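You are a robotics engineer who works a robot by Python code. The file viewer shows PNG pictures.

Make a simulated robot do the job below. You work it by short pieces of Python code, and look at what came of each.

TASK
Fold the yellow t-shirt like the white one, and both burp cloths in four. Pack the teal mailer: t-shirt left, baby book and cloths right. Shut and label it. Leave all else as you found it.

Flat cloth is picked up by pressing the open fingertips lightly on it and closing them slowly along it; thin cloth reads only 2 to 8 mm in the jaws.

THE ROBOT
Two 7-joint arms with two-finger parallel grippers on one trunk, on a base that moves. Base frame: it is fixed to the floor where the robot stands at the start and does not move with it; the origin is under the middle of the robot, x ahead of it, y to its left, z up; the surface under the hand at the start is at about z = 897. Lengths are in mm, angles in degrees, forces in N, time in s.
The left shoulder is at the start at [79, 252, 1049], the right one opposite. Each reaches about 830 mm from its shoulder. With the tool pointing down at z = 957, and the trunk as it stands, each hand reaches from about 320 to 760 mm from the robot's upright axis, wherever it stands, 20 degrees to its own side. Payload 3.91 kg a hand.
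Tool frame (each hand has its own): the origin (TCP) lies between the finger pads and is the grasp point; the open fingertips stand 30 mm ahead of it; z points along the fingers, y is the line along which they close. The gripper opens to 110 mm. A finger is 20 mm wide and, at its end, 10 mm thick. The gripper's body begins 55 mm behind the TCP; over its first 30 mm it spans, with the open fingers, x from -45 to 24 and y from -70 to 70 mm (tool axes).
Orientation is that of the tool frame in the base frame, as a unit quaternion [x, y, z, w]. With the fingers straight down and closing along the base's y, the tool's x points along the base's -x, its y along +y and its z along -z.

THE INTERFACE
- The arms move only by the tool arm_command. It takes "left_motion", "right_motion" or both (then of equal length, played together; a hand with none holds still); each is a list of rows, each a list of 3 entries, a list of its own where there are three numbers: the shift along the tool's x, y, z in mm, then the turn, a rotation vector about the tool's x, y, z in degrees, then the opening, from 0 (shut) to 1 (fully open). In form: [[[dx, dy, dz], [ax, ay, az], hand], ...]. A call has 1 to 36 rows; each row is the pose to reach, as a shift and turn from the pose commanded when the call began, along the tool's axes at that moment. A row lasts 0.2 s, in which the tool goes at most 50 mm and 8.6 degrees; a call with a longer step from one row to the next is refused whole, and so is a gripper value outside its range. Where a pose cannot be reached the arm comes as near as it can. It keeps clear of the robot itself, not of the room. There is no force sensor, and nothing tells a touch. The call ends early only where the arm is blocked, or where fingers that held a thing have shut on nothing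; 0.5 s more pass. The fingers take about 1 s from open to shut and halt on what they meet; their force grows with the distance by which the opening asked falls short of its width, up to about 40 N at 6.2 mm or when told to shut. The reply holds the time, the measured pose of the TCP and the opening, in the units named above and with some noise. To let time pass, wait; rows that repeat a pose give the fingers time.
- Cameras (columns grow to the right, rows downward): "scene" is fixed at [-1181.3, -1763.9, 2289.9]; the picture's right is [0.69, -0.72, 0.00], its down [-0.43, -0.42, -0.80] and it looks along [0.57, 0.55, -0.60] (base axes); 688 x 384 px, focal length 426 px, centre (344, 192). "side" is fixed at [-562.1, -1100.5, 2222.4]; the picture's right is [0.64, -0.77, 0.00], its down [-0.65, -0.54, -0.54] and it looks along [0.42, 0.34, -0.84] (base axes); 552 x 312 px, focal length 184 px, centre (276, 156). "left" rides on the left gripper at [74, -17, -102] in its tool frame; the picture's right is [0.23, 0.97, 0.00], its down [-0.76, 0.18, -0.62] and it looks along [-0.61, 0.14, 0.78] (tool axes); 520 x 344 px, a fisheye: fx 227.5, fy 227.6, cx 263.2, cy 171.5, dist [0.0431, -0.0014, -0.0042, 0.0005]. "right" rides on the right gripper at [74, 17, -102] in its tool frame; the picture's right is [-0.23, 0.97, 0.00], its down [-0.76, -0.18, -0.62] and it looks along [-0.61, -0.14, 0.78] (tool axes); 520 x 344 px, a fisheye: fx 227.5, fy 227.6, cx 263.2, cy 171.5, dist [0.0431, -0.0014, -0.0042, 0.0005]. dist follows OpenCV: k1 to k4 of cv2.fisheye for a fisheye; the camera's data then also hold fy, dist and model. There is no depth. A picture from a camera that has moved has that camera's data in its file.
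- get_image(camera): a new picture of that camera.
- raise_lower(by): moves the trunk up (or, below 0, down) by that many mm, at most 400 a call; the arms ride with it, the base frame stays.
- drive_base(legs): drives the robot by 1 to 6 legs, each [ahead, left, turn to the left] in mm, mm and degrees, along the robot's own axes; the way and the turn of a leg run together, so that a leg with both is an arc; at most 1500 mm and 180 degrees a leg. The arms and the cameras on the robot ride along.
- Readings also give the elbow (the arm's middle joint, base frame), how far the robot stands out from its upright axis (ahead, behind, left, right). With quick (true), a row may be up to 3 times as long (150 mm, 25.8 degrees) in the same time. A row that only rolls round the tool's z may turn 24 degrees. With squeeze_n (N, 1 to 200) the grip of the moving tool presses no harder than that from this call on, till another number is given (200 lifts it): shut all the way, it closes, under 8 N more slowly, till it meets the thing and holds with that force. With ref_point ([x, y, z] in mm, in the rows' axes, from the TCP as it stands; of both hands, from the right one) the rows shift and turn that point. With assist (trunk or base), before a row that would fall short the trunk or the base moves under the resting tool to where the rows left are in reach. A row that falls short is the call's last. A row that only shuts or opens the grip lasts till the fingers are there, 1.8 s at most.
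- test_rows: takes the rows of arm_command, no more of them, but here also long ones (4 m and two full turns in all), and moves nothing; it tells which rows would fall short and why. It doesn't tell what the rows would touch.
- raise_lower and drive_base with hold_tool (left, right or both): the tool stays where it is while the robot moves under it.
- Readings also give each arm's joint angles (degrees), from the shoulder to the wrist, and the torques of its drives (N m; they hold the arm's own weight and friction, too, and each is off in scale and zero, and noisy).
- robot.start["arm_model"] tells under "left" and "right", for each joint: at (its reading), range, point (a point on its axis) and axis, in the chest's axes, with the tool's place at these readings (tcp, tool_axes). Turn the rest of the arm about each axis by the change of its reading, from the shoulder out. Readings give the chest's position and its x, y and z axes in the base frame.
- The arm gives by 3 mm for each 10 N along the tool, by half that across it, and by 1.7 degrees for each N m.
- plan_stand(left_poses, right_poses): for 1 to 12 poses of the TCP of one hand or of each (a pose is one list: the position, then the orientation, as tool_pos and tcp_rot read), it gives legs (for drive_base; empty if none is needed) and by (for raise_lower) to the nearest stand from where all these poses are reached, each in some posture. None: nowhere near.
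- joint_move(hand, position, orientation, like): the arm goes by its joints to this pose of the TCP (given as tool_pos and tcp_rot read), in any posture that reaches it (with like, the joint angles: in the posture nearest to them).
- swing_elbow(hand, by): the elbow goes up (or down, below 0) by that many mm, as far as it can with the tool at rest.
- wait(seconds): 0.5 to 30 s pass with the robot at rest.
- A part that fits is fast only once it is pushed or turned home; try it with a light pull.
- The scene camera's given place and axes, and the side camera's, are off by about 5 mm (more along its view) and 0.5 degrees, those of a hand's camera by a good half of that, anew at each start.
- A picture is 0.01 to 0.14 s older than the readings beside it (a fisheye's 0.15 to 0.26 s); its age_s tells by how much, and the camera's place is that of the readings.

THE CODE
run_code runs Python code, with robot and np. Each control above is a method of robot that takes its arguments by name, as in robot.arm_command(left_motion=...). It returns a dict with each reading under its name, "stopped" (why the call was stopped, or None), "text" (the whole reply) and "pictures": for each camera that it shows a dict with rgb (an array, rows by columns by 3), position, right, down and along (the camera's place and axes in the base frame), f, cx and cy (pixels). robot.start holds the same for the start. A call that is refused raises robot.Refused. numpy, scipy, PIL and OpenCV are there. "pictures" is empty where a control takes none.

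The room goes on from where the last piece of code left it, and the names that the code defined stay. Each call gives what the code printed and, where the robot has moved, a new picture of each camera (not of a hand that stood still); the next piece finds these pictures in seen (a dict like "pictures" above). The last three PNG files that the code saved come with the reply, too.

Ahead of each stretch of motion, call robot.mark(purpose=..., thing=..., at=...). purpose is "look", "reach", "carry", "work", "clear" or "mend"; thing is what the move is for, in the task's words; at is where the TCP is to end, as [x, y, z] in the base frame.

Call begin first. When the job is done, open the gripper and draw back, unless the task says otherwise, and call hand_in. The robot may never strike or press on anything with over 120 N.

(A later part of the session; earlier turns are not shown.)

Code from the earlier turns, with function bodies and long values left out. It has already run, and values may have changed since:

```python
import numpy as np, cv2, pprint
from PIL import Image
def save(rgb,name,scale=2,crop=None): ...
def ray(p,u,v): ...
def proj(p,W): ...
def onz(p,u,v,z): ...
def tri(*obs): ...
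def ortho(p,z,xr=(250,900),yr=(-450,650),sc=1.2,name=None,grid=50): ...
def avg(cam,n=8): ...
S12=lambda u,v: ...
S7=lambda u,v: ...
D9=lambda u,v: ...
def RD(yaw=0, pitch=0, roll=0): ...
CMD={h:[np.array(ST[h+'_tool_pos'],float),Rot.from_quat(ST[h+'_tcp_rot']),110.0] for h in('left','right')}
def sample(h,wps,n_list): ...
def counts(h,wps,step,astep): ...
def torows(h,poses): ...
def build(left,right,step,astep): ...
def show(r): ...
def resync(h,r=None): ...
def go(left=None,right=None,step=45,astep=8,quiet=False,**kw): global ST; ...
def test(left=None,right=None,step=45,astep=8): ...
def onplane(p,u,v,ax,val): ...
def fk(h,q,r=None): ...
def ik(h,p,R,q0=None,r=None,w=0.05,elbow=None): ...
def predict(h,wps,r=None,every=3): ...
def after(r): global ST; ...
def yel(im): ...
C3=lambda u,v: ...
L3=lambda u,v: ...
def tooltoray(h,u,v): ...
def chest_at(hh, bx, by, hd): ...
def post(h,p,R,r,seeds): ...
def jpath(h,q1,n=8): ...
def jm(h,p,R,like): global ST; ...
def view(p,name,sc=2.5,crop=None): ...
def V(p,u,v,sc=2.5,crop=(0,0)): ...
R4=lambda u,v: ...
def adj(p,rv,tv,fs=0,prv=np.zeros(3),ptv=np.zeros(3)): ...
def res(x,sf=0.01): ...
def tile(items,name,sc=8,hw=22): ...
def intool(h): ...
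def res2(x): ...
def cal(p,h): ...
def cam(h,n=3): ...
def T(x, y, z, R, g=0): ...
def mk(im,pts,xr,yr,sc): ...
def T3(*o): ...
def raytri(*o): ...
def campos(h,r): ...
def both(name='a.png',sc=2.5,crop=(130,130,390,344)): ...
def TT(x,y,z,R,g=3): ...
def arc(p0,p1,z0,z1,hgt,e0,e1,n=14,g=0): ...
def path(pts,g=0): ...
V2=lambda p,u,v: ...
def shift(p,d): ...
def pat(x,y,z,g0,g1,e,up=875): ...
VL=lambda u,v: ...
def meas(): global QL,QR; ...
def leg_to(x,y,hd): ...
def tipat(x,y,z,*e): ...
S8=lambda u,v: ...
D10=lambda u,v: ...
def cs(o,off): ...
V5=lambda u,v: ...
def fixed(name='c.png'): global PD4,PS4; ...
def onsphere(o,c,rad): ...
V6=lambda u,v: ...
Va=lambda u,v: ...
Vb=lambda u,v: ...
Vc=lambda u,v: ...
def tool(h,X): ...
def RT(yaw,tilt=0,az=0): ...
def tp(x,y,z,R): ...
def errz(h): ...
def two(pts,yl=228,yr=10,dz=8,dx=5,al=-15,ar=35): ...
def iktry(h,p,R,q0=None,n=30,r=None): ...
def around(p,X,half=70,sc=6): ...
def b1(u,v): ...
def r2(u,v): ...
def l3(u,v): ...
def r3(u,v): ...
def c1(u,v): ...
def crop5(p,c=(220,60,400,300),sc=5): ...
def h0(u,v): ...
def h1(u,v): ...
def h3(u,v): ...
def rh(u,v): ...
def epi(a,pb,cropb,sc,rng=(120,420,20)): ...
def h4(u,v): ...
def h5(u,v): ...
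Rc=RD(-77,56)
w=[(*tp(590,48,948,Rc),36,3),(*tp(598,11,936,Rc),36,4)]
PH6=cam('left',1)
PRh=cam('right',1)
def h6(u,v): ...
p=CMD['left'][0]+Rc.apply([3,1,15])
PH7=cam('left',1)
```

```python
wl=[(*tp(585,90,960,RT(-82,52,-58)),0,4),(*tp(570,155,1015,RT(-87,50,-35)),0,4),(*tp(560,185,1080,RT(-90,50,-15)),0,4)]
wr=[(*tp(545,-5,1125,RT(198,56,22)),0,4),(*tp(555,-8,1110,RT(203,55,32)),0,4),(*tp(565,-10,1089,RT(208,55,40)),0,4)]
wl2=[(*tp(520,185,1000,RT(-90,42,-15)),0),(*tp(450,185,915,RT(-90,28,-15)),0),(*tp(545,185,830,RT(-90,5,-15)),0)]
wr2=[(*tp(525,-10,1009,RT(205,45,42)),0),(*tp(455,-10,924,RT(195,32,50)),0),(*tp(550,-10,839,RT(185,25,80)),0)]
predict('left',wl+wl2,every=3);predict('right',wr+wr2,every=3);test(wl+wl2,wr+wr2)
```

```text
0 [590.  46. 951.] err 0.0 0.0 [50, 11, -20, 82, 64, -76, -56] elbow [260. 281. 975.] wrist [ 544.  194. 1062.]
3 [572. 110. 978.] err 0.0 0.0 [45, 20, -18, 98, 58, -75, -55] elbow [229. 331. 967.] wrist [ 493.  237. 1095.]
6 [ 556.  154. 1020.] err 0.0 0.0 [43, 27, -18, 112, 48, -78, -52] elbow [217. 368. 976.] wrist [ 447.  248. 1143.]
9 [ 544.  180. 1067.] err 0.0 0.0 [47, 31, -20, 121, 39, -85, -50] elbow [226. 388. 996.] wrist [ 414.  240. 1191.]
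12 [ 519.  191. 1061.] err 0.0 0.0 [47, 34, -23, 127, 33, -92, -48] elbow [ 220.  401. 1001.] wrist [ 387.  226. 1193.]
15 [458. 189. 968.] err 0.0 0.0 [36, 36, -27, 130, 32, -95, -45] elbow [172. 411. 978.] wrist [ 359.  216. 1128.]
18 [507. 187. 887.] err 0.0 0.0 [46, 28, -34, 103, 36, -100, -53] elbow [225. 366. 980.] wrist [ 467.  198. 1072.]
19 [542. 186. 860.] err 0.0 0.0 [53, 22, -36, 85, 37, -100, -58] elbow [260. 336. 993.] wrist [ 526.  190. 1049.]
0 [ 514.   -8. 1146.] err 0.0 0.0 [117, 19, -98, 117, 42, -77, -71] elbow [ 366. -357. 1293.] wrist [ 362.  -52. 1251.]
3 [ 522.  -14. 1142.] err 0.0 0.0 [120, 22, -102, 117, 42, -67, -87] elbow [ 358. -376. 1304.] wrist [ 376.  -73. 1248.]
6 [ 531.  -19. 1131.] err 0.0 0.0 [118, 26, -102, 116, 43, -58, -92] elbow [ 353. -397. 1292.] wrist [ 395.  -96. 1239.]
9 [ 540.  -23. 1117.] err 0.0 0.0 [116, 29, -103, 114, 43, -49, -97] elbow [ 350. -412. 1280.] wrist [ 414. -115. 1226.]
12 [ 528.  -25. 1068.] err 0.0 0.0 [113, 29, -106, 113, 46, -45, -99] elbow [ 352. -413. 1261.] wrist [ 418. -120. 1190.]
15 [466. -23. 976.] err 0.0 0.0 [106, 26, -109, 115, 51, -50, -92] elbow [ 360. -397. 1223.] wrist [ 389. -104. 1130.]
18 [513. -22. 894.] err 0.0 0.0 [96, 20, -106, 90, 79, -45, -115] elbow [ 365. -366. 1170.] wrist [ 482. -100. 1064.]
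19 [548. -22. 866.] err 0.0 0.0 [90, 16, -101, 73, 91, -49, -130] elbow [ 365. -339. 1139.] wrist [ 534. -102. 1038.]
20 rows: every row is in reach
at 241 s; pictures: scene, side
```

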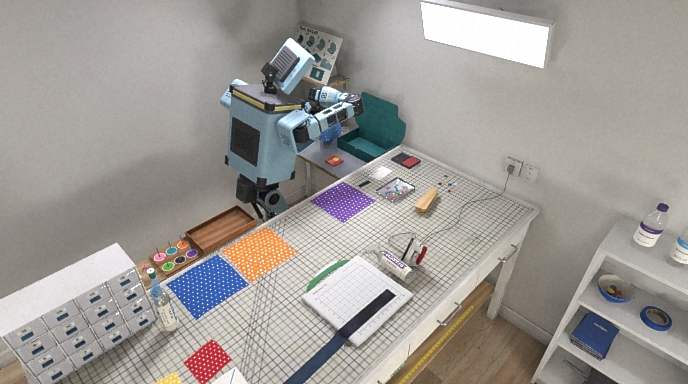

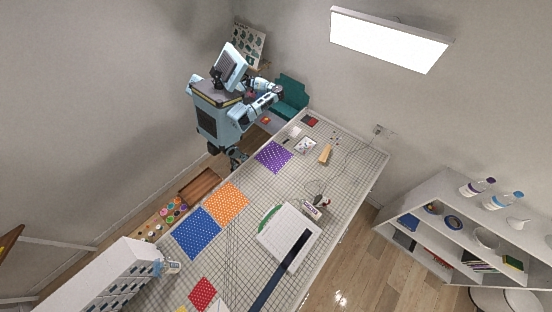

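```python
robot.mark(purpose='work',thing='blue burp cloth',at=[538,190,1100])
wl=[(*tp(585,90,960,RT(-82,52,-58)),0,5),(*tp(570,158,1015,RT(-87,50,-35)),0,4),(*tp(555,192,1082,RT(-90,50,-15)),0,5)]
wr=[(*tp(545,-2,1125,RT(198,56,22)),0,5),(*tp(552,-3,1110,RT(203,55,32)),0,4),(*tp(560,-3,1091,RT(208,55,40)),0,5)]
go(wl,wr)
PL=cam('left',1);PR=cam('right',1);view(PL,'e.png',2);view(PR,'f.png',2);fixed('g.png')
```

```text
left [532.6, 196.9, 1100.6] err [-0.2 -1.  -0.7] ang 0.0 grip 2.0 elbow [236.1, 402.0, 1016.0] q [51, 34, -21, 126, 35, -92, -49]
right [540.8, -17.5, 1107.4] err [-0.4  1.3 -0.8] ang 0.3 grip 2.7 elbow [350.0, -413.0, 1271.9] q [115, 29, -103, 112, 44, -45, -100]
t 244.3 stopped None chest [28.5, -25.8, 1232.8] out [550.0, 280.0, 500.0, 460.0]
at 245 s; pictures: scene, right, left, side, e.png, f.png, g.png
```

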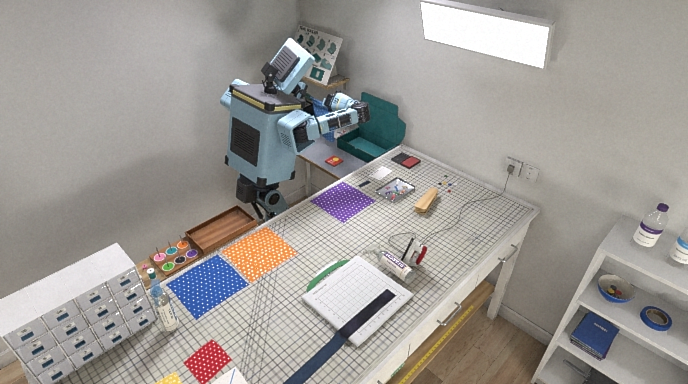

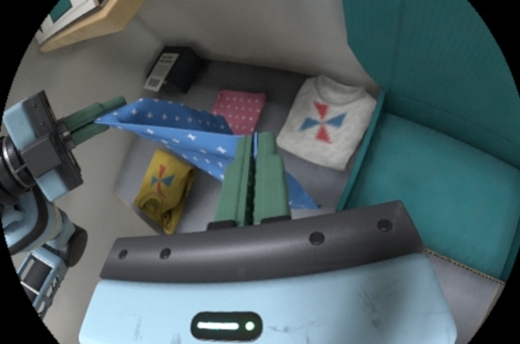

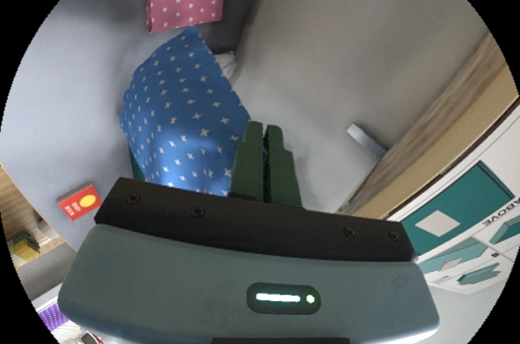

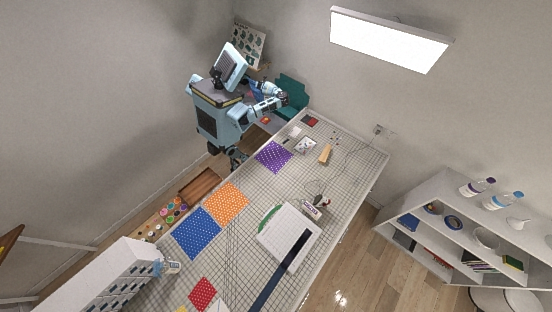

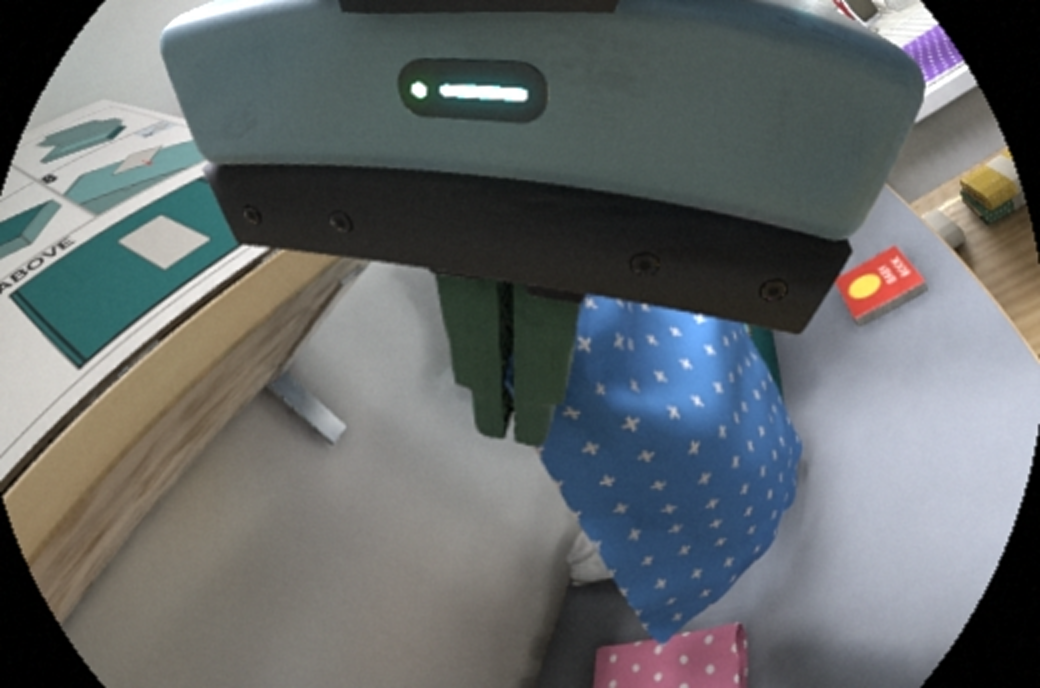

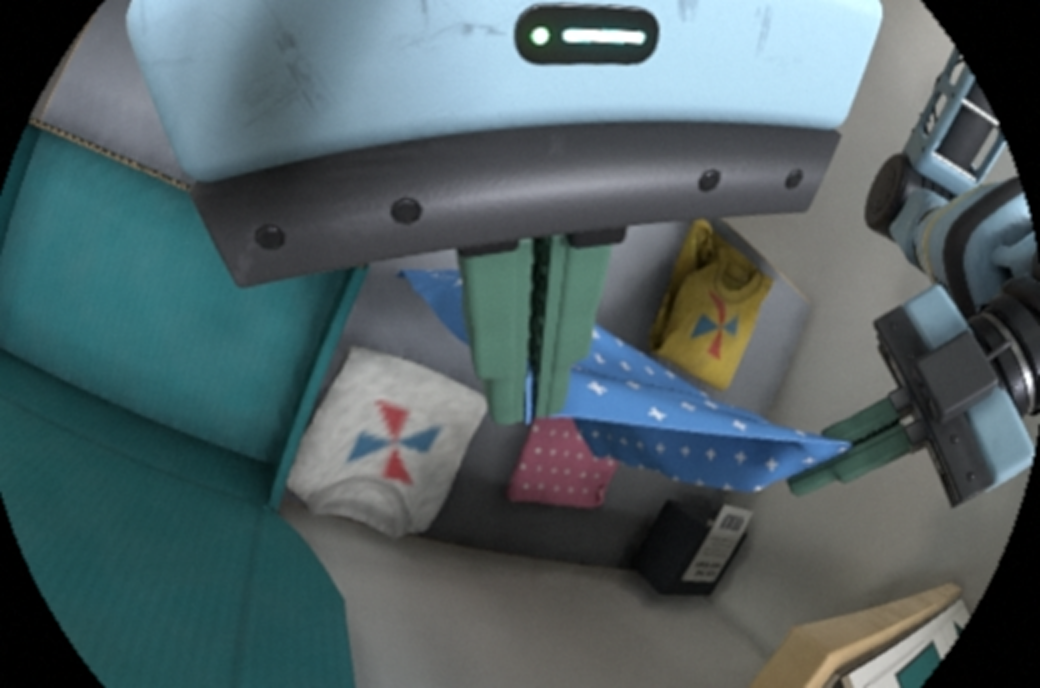

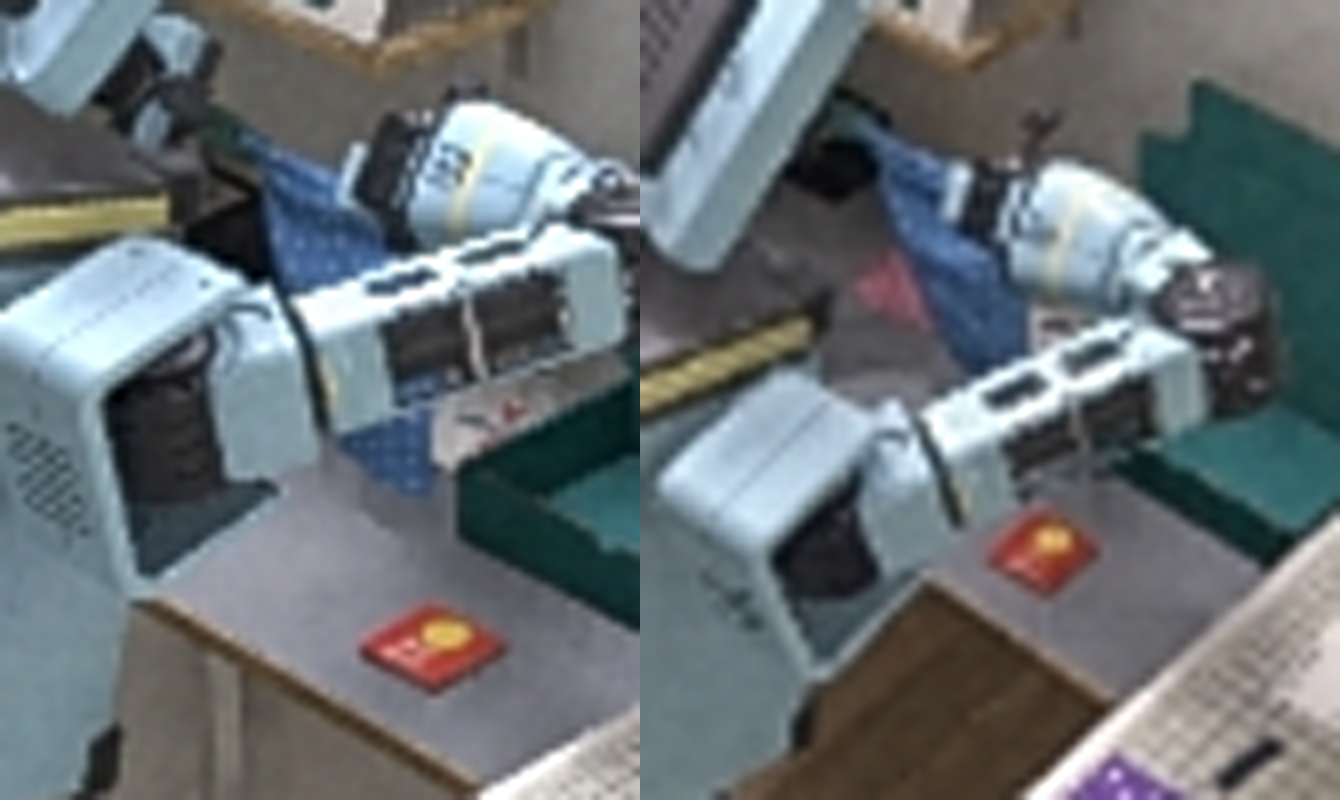

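```python
PL=cam('left',1);PR=cam('right',1);PSs=avg('scene',1)
PRs=dict(PR);PRs['position']=np.array(PR['position'])-[8,-7,9]
im=cv2.resize(np.ascontiguousarray(PR['rgb'][::-1,::-1][110:270,180:440]),None,fx=5,fy=5,interpolation=cv2.INTER_CUBIC)
for (u,v),col in[((665,642),(255,0,0)),((801,450),(255,255,0)),((775,540),(0,255,0))]:
    for X,a,b in epi(V(PL,u,v,2),PRs,(180,110),5,(240,460,25)):
        cv2.circle(im,(a,b),3,col,-1);cv2.putText(im,str(X),(a+5,b),0,0.45,col,1)
Image.fromarray(im).save('h.png');view(PL,'e.png',4,(240,130,440,344))
for z in(840,860,880): print(z,'C4 right ray',onz(*V(PR,402,272,2),z).round(),'scene',onz(PSs,280+428/8-.5,80+496/8-.5,z).round())
```

```text
840 C4 right ray [545. -15. 840.] scene [551.   6. 840.]
860 C4 right ray [545. -18. 860.] scene [527. -19. 860.]
880 C4 right ray [544. -21. 880.] scene [503. -43. 880.]
at 245 s; pictures: h.png, e.png
```

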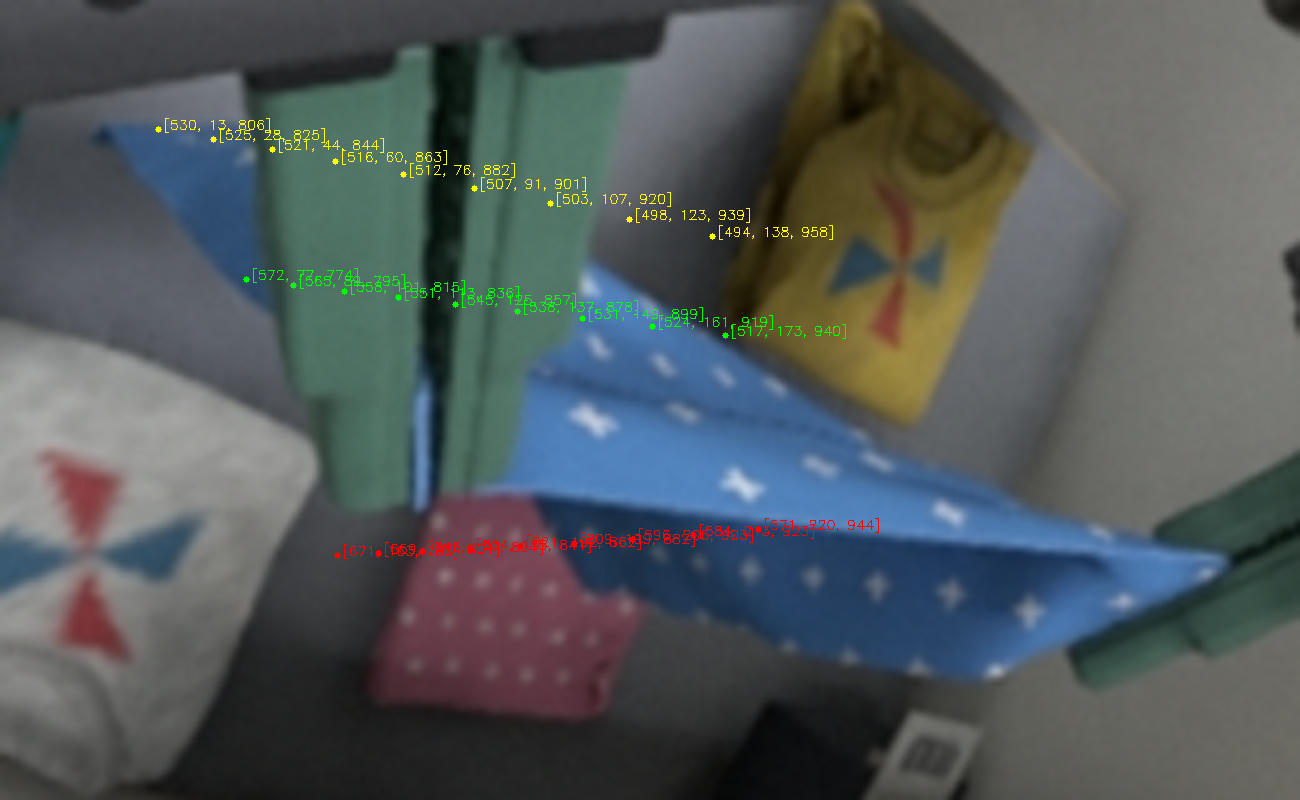

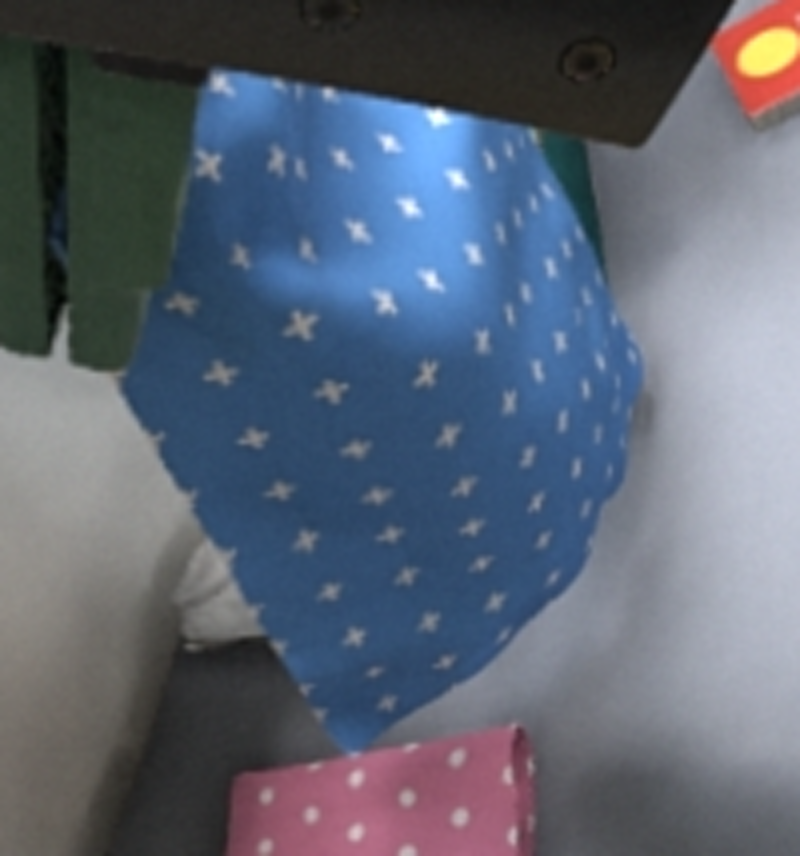

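```python
def duo(pts,yl=203,yr=10,dx=6,dz=9):
    wl=[(*tp(x,yl,z,RT(-90,tl,-15)),0,n) for x,z,tl,(yw,tr,az),n in pts]
    wr=[(*tp(x+dx,yr,z+dz,RT(yw,tr,az)),0,n) for x,z,tl,(yw,tr,az),n in pts]
    return wl,wr
pts=[(566,1062,47,(206,52,42),3),(535,1040,44,(204,48,44),3),(494,1000,39,(201,43,47),4),(452,958,33,(198,37,52),4),(428,930,27,(195,33,58),3)]
wl,wr=duo(pts)
predict('left',wl,every=3);predict('right',wr,every=3);test(wl,wr)
```

```text
0 [ 537.  202. 1095.] err 0.0 0.0 [51, 34, -21, 125, 35, -91, -49] elbow [ 236.  404. 1016.] wrist [ 398.  239. 1220.]
3 [ 535.  209. 1076.] err 0.0 0.0 [49, 35, -21, 124, 36, -91, -50] elbow [ 228.  408. 1013.] wrist [ 403.  244. 1207.]
6 [ 505.  208. 1052.] err 0.0 0.0 [45, 37, -21, 128, 36, -93, -48] elbow [ 208.  416. 1004.] wrist [ 381.  242. 1191.]
9 [ 476.  208. 1023.] err 0.0 0.0 [40, 38, -22, 132, 36, -95, -46] elbow [186. 423. 995.] wrist [ 360.  239. 1171.]
12 [446. 207. 993.] err 0.0 0.0 [35, 39, -22, 134, 36, -96, -45] elbow [164. 429. 989.] wrist [ 342.  235. 1150.]
15 [422. 207. 966.] err 0.0 0.0 [32, 40, -24, 135, 36, -98, -43] elbow [150. 431. 984.] wrist [ 333.  231. 1132.]
16 [415. 207. 957.] err 0.0 0.0 [31, 40, -25, 135, 36, -99, -43] elbow [147. 431. 983.] wrist [ 332.  229. 1126.]
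0 [ 546.  -14. 1102.] err 0.0 0.0 [114, 28, -103, 111, 46, -44, -100] elbow [ 353. -408. 1271.] wrist [ 429. -115. 1214.]
3 [ 545.   -6. 1083.] err 0.0 0.0 [113, 26, -104, 108, 50, -43, -101] elbow [ 358. -397. 1266.] wrist [ 436. -105. 1203.]
6 [ 515.   -5. 1060.] err 0.0 0.0 [112, 26, -105, 112, 51, -46, -98] elbow [ 358. -398. 1258.] wrist [ 417. -103. 1190.]
9 [ 486.   -5. 1031.] err 0.0 0.0 [109, 26, -105, 115, 51, -48, -94] elbow [ 360. -397. 1244.] wrist [ 398. -100. 1170.]
12 [ 457.   -4. 1001.] err 0.0 0.0 [107, 25, -106, 117, 52, -49, -91] elbow [ 362. -393. 1230.] wrist [ 382.  -96. 1150.]
15 [433.  -4. 973.] err 0.0 0.0 [104, 24, -107, 117, 54, -50, -89] elbow [ 363. -389. 1216.] wrist [ 372.  -92. 1130.]
16 [425.  -4. 964.] err 0.0 0.0 [103, 24, -108, 117, 55, -50, -89] elbow [ 363. -388. 1211.] wrist [ 370.  -92. 1124.]
17 rows: every row is in reach
at 245 s; pictures: scene, side
```

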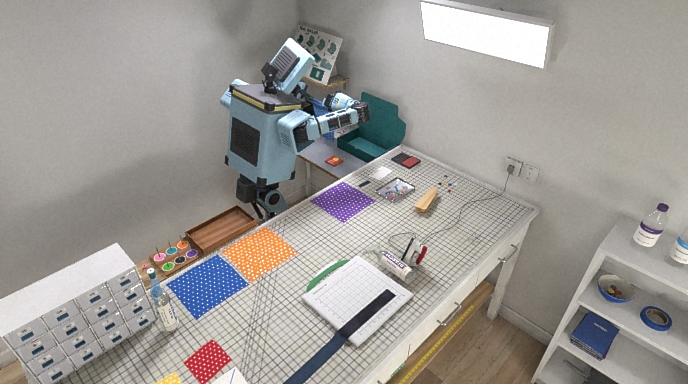

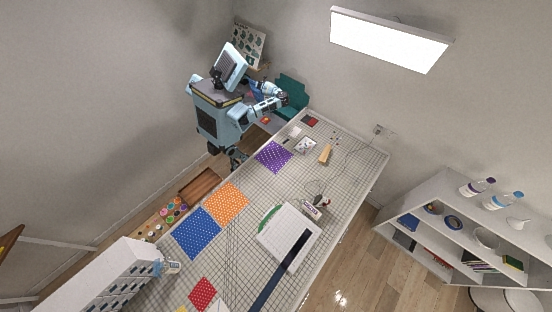

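```python
pts=[(580,1060,45,(206,52,42),4),(550,1043,44,(204,48,44),3),(490,1005,39,(201,43,47),5),(455,970,34,(198,38,52),3)]
wl,wr=duo(pts)
go(wl,wr)
PL=cam('left',2);PR=cam('right',2);view(PL,'e.png',2);view(PR,'f.png',2)
a=ortho(PL,819,(380,650),(-80,320),1.8,None,50);b=ortho(PR,828,(380,650),(-80,320),1.8,None,50)
Image.fromarray(np.hstack([a,b])).save('g.png')
```

```text
left [438.1, 206.5, 994.1] err [-0.7 -0.8 -0.8] ang 0.5 grip 2.0 elbow [161.2, 430.0, 989.0] q [34, 40, -23, 136, 35, -97, -44]
right [449.6, -4.8, 1001.7] err [-0.  -0.2 -0.9] ang 0.3 grip 2.5 elbow [360.9, -393.8, 1233.0] q [108, 25, -107, 118, 52, -49, -90]
t 248.0 stopped None chest [28.2, -25.8, 1233.0] out [480.0, 280.0, 530.0, 440.0]
at 248 s; pictures: scene, right, left, side, e.png, f.png, g.png
```

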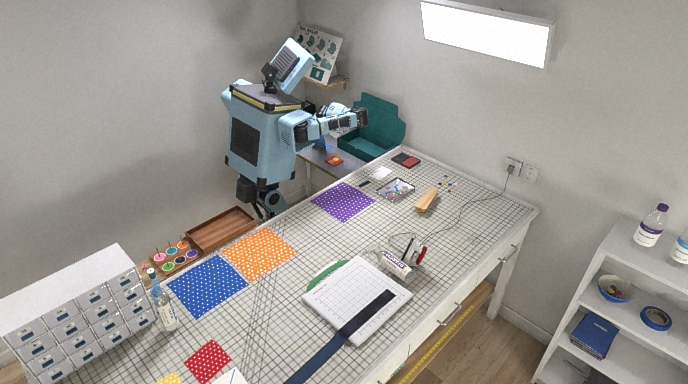

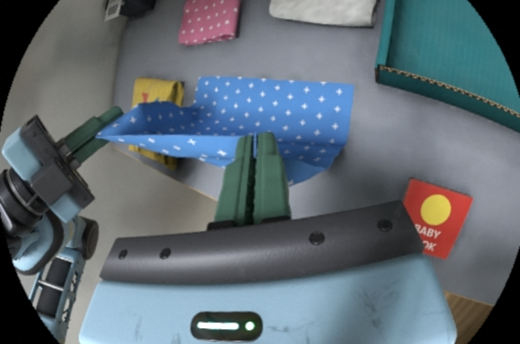

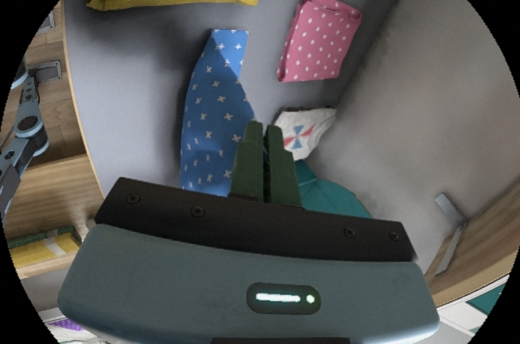

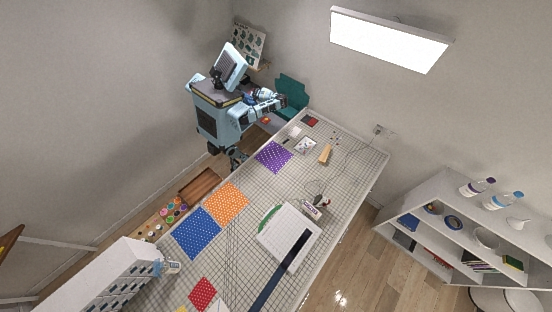

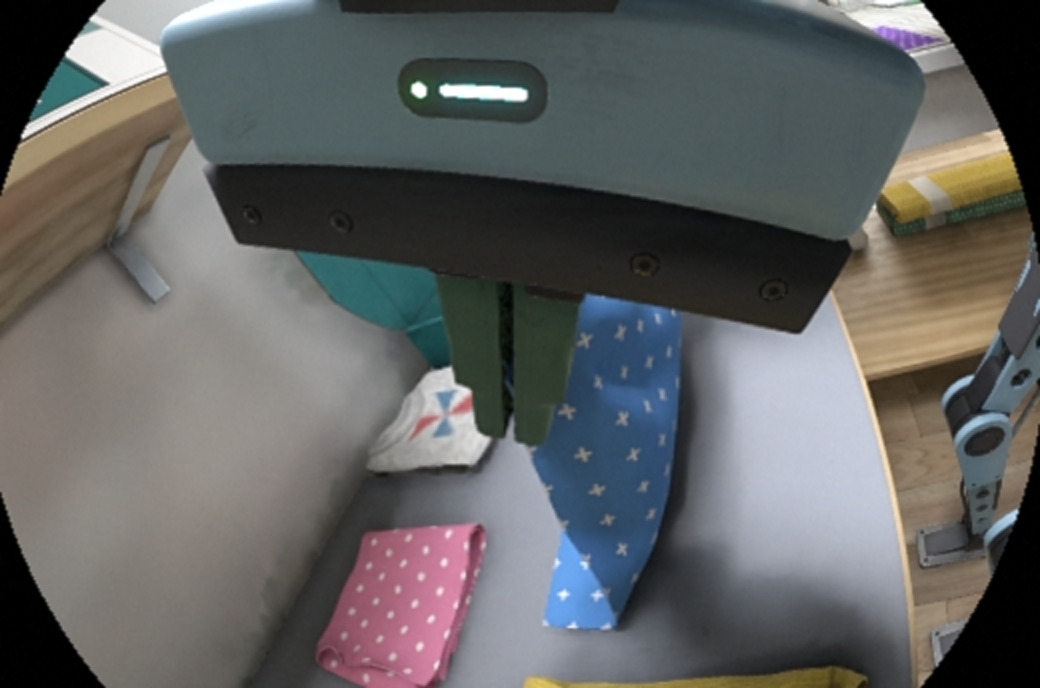

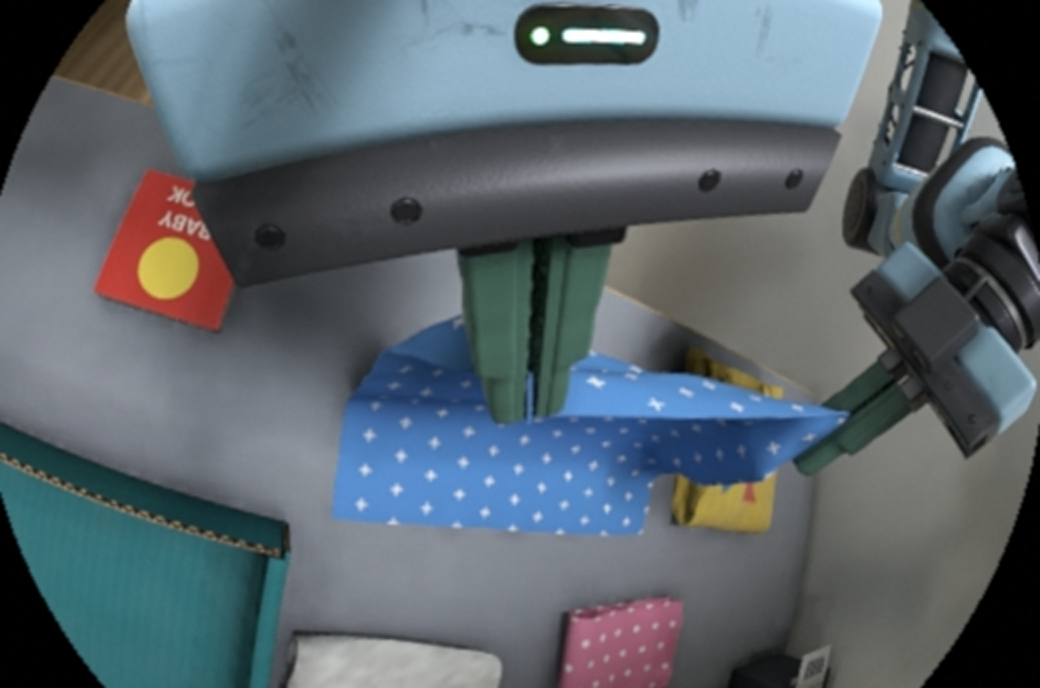

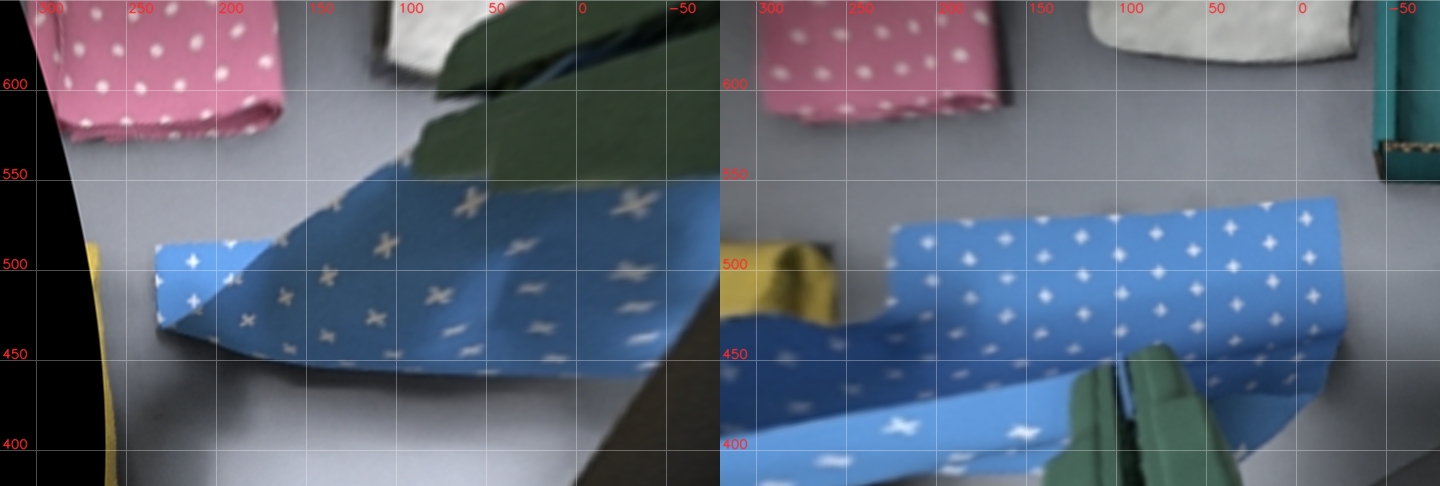

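```python
L=[(420,207,945,RT(-89,28,-15),3),(398,210,918,RT(-88,22,-15),3),(418,213,885,RT(-87,18,-15),3),(460,215,858,RT(-86,13,-15),3),(485,216,843,RT(-86,10,-15),2)]
Rr=[(433,14,954,RT(195,33,55),3),(418,17,927,RT(192,28,60),3),(440,20,894,RT(189,22,62),3),(483,22,867,RT(186,16,64),3),(508,23,852,RT(185,14,65),2)]
wl=[(*tp(*a[:4]),0,a[4]) for a in L];wr=[(*tp(*a[:4]),0,a[4]) for a in Rr]
predict('left',wl,every=2);predict('right',wr,every=3);test(wl,wr)
```

```text
0 [428. 208. 987.] err 0.0 0.0 [33, 40, -22, 136, 37, -98, -43] elbow [156. 432. 988.] wrist [ 331.  235. 1148.]
2 [406. 211. 971.] err 0.0 0.0 [31, 41, -22, 138, 37, -100, -41] elbow [144. 436. 986.] wrist [ 320.  234. 1139.]
4 [394. 212. 954.] err 0.0 0.0 [29, 41, -23, 137, 38, -102, -41] elbow [137. 436. 984.] wrist [ 319.  232. 1128.]
6 [394. 214. 935.] err 0.0 0.0 [29, 40, -25, 134, 38, -102, -41] elbow [137. 433. 981.] wrist [ 330.  231. 1113.]
8 [409. 215. 914.] err 0.0 0.0 [30, 39, -26, 128, 38, -101, -43] elbow [143. 425. 977.] wrist [ 352.  231. 1094.]
10 [439. 216. 896.] err 0.0 0.0 [35, 36, -28, 119, 38, -101, -45] elbow [166. 411. 975.] wrist [ 392.  229. 1080.]
12 [467. 217. 880.] err 0.0 0.0 [39, 33, -30, 110, 38, -100, -48] elbow [188. 396. 976.] wrist [ 430.  227. 1066.]
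13 [480. 217. 873.] err 0.0 0.0 [41, 32, -31, 106, 38, -100, -50] elbow [199. 388. 978.] wrist [ 448.  226. 1060.]
0 [441.  -3. 995.] err 0.0 0.0 [107, 25, -107, 118, 54, -50, -89] elbow [ 363. -390. 1231.] wrist [ 373.  -92. 1148.]
3 [419.   2. 971.] err 0.0 0.0 [105, 22, -108, 117, 57, -52, -86] elbow [ 367. -376. 1220.] wrist [ 365.  -80. 1133.]
6 [419.   7. 943.] err 0.0 0.0 [103, 19, -109, 112, 63, -52, -88] elbow [ 371. -359. 1209.] wrist [ 378.  -66. 1114.]
9 [450.  12. 913.] err 0.0 0.0 [101, 14, -109, 100, 72, -53, -96] elbow [ 376. -333. 1196.] wrist [ 419.  -46. 1092.]
12 [492.  15. 888.] err 0.0 0.0 [98, 9, -108, 84, 81, -55, -107] elbow [ 377. -303. 1180.] wrist [ 471.  -29. 1072.]
13 [505.  16. 881.] err 0.0 0.0 [97, 8, -108, 79, 83, -56, -110] elbow [ 377. -293. 1174.] wrist [ 485.  -25. 1065.]
14 rows: every row is in reach
at 248 s; pictures: scene, side
```

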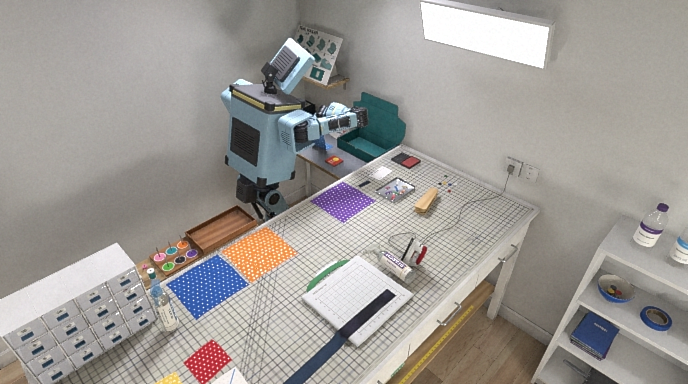

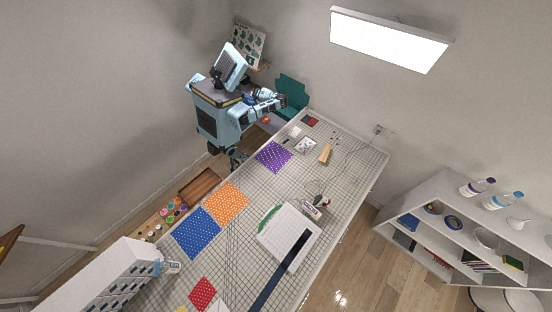

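```python
go(wl,wr)
PL=cam('left',2);PR=cam('right',2);view(PL,'e.png',3.5,(130,120,420,344));view(PR,'f.png',2)
a=ortho(PL,820,(340,600),(-80,320),1.8,None,50);b=ortho(PR,829,(340,600),(-80,320),1.8,None,50)
Image.fromarray(np.hstack([a,b])).save('g.png')
```

```text
left [479.1, 216.9, 871.9] err [-0.9 -0.4 -0.6] ang 0.3 grip 2.0 elbow [197.9, 390.0, 978.0] q [41, 32, -31, 106, 38, -100, -50]
right [505.0, 16.4, 879.9] err [ 0.1 -0.  -1.2] ang 0.1 grip 2.5 elbow [377.0, -293.9, 1172.2] q [97, 8, -108, 79, 83, -56, -110]
t 251.7 stopped None chest [28.3, -25.8, 1232.6] out [580.0, 280.0, 490.0, 340.0]
at 252 s; pictures: scene, right, left, side, e.png, f.png, g.png
```

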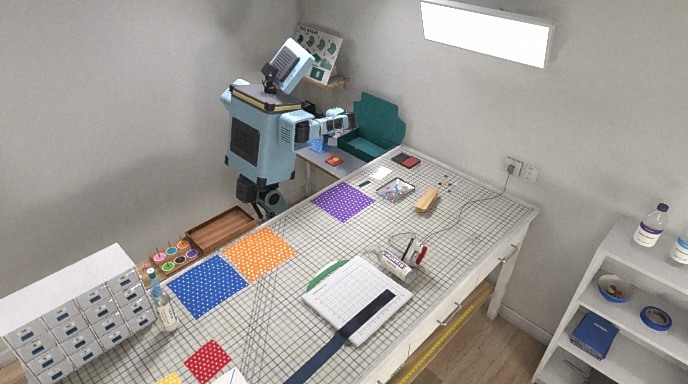

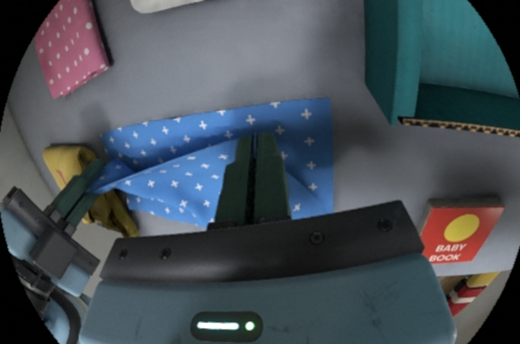

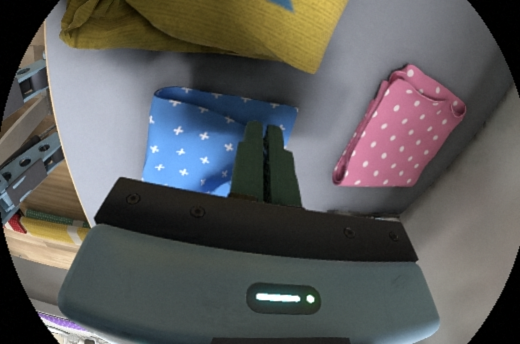

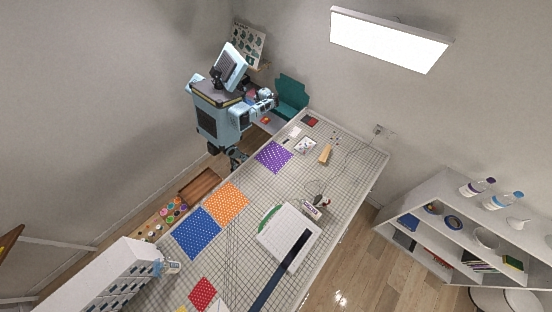

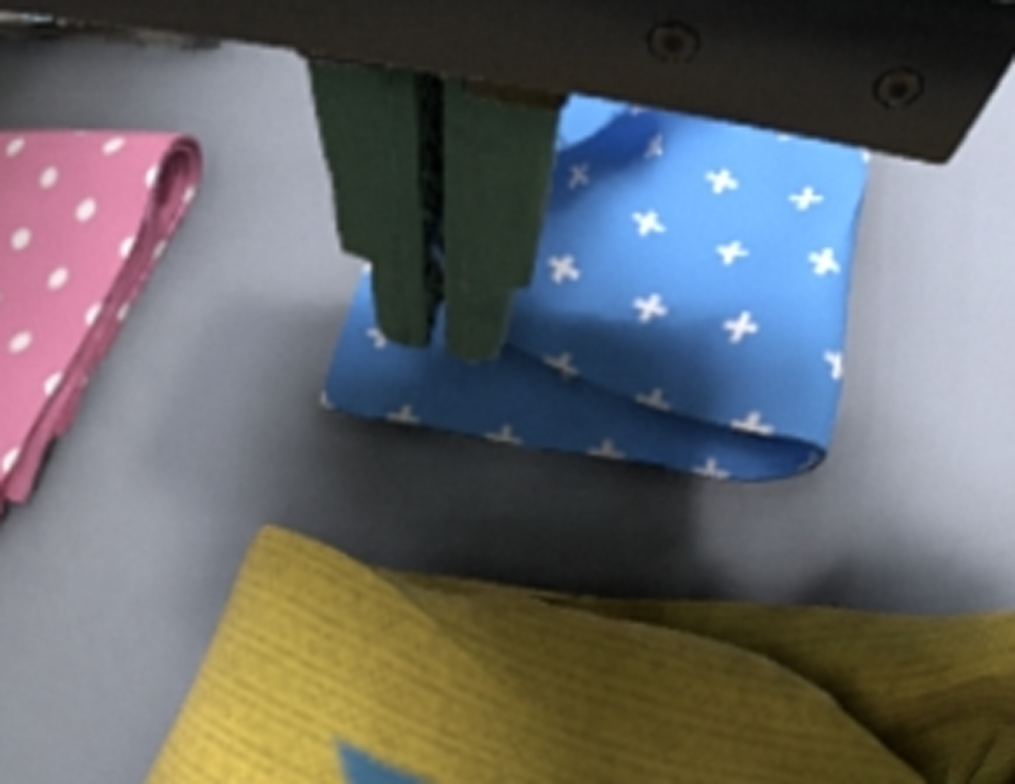

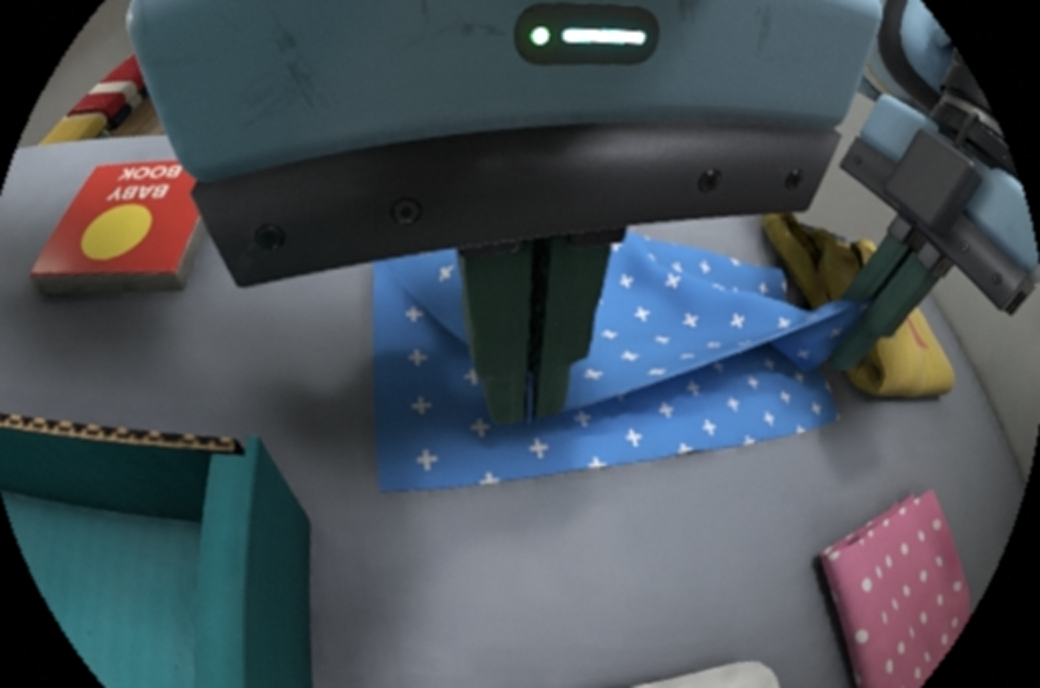

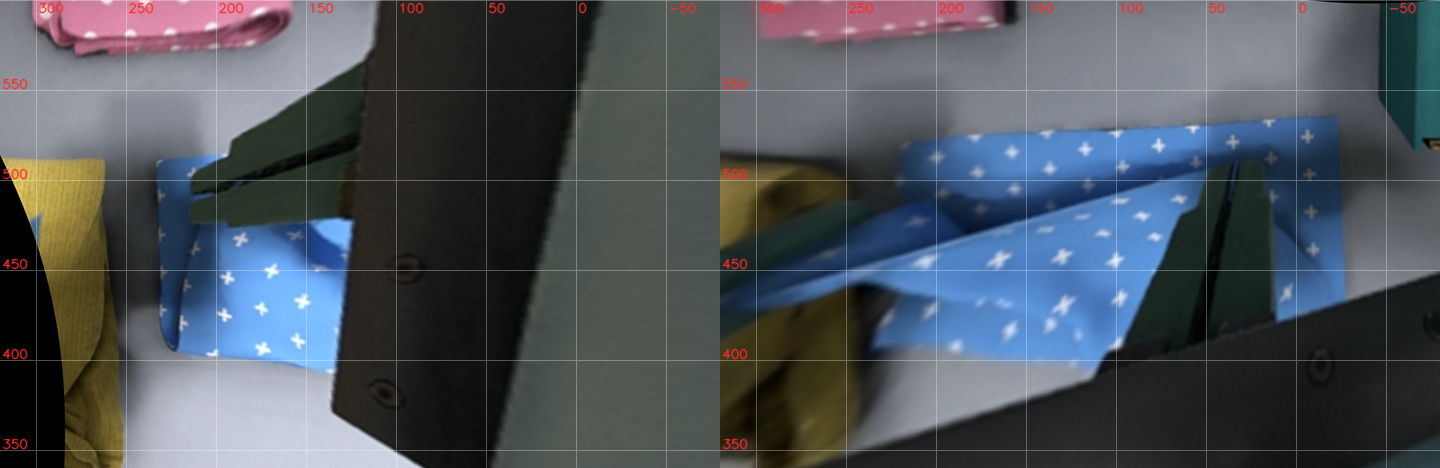

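```python
RL=RT(-86,2,-15);RR=RT(184,8,65)
wl=[(*tp(484,221,827,RL),0,3),(T(486,221,826,RL,22),RL,22,3),(T(508,222,825,RL,22),RL,22,3),(T(528,222,825,RL,22),RL,22,3),(T(528,222,845,RL,22),RL,24,2),(*tp(480,215,895,RT(-70,16,-15)),30,3)]
wr=[(*tp(523,26,835,RR),0,3),(T(523,24,832,RR,20),RR,20,3),(T(524,6,831,RR,20),RR,20,3),(T(525,-14,831,RR,20),RR,20,3),(T(524,-14,851,RR,20),RR,24,2),(*tp(490,-15,905,RT(175,12,50)),30,3)]
predict('left',wl,every=3);predict('right',wr,every=4)
go(wl[:1],wr[:1],quiet=True)
robot.mark(purpose='clear',thing='blue burp cloth',at=[472,217,924])
go(wl[1:],wr[1:])
PL=cam('left',2);PR=cam('right',2);view(PL,'e.png',3.5,(130,120,420,344));view(PR,'f.png',2)
a=ortho(PL,821,(340,600),(-80,320),1.8,None,50);b=ortho(PR,830,(340,600),(-80,320),1.8,None,50)
Image.fromarray(np.hstack([a,b])).save('g.png')
```

```text
0 [481. 219. 867.] err 0.0 0.0 [42, 31, -32, 103, 39, -102, -50] elbow [205. 385. 979.] wrist [ 458.  225. 1056.]
3 [484. 221. 857.] err 0.0 0.0 [45, 30, -33, 98, 41, -104, -52] elbow [217. 377. 982.] wrist [ 477.  223. 1047.]
6 [492. 222. 856.] err 0.0 0.0 [46, 29, -34, 96, 40, -104, -53] elbow [223. 373. 984.] wrist [ 486.  223. 1046.]
9 [514. 222. 855.] err 0.0 0.0 [49, 27, -34, 90, 40, -103, -55] elbow [238. 364. 990.] wrist [ 507.  224. 1045.]
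12 [527. 222. 865.] err 0.0 0.0 [52, 26, -34, 88, 40, -103, -56] elbow [249. 360. 997.] wrist [ 521.  224. 1055.]
15 [490. 219. 908.] err 0.0 0.0 [43, 30, -27, 107, 39, -105, -41] elbow [210. 380. 980.] wrist [ 455.  230. 1094.]
16 [472. 217. 924.] err 0.0 0.0 [39, 31, -24, 115, 37, -105, -34] elbow [191. 386. 971.] wrist [ 421.  231. 1106.]
0 [510.  18. 876.] err 0.0 0.0 [97, 6, -108, 76, 84, -58, -112] elbow [ 377. -282. 1170.] wrist [ 494.  -17. 1061.]
4 [521.  21. 864.] err 0.0 0.0 [95, 2, -108, 68, 87, -61, -116] elbow [ 375. -258. 1162.] wrist [ 510.   -3. 1052.]
8 [522.   2. 863.] err 0.0 0.0 [96, 4, -109, 70, 87, -61, -116] elbow [ 376. -275. 1163.] wrist [ 511.  -22. 1051.]
12 [523. -18. 873.] err 0.0 0.0 [97, 8, -108, 74, 87, -61, -116] elbow [ 377. -296. 1172.] wrist [ 512.  -42. 1061.]
16 [486. -20. 934.] err 0.0 0.0 [104, 14, -107, 93, 81, -62, -93] elbow [ 377. -332. 1213.] wrist [ 461.  -50. 1120.]
left [472.2, 217.2, 923.1] err [ 0.2  0.1 -0.7] ang 0.2 grip 29.8 elbow [189.9, 385.8, 971.9] q [39, 31, -24, 116, 36, -105, -34]
right [486.3, -19.8, 932.8] err [ 0.3 -0.  -1.5] ang 0.2 grip 30.1 elbow [378.1, -331.0, 1216.9] q [105, 14, -108, 93, 82, -61, -93]
t 261.3 stopped None chest [28.9, -25.7, 1233.1] out [550.0, 280.0, 490.0, 370.0]
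at 261 s; pictures: scene, right, left, side, e.png, f.png, g.png
```

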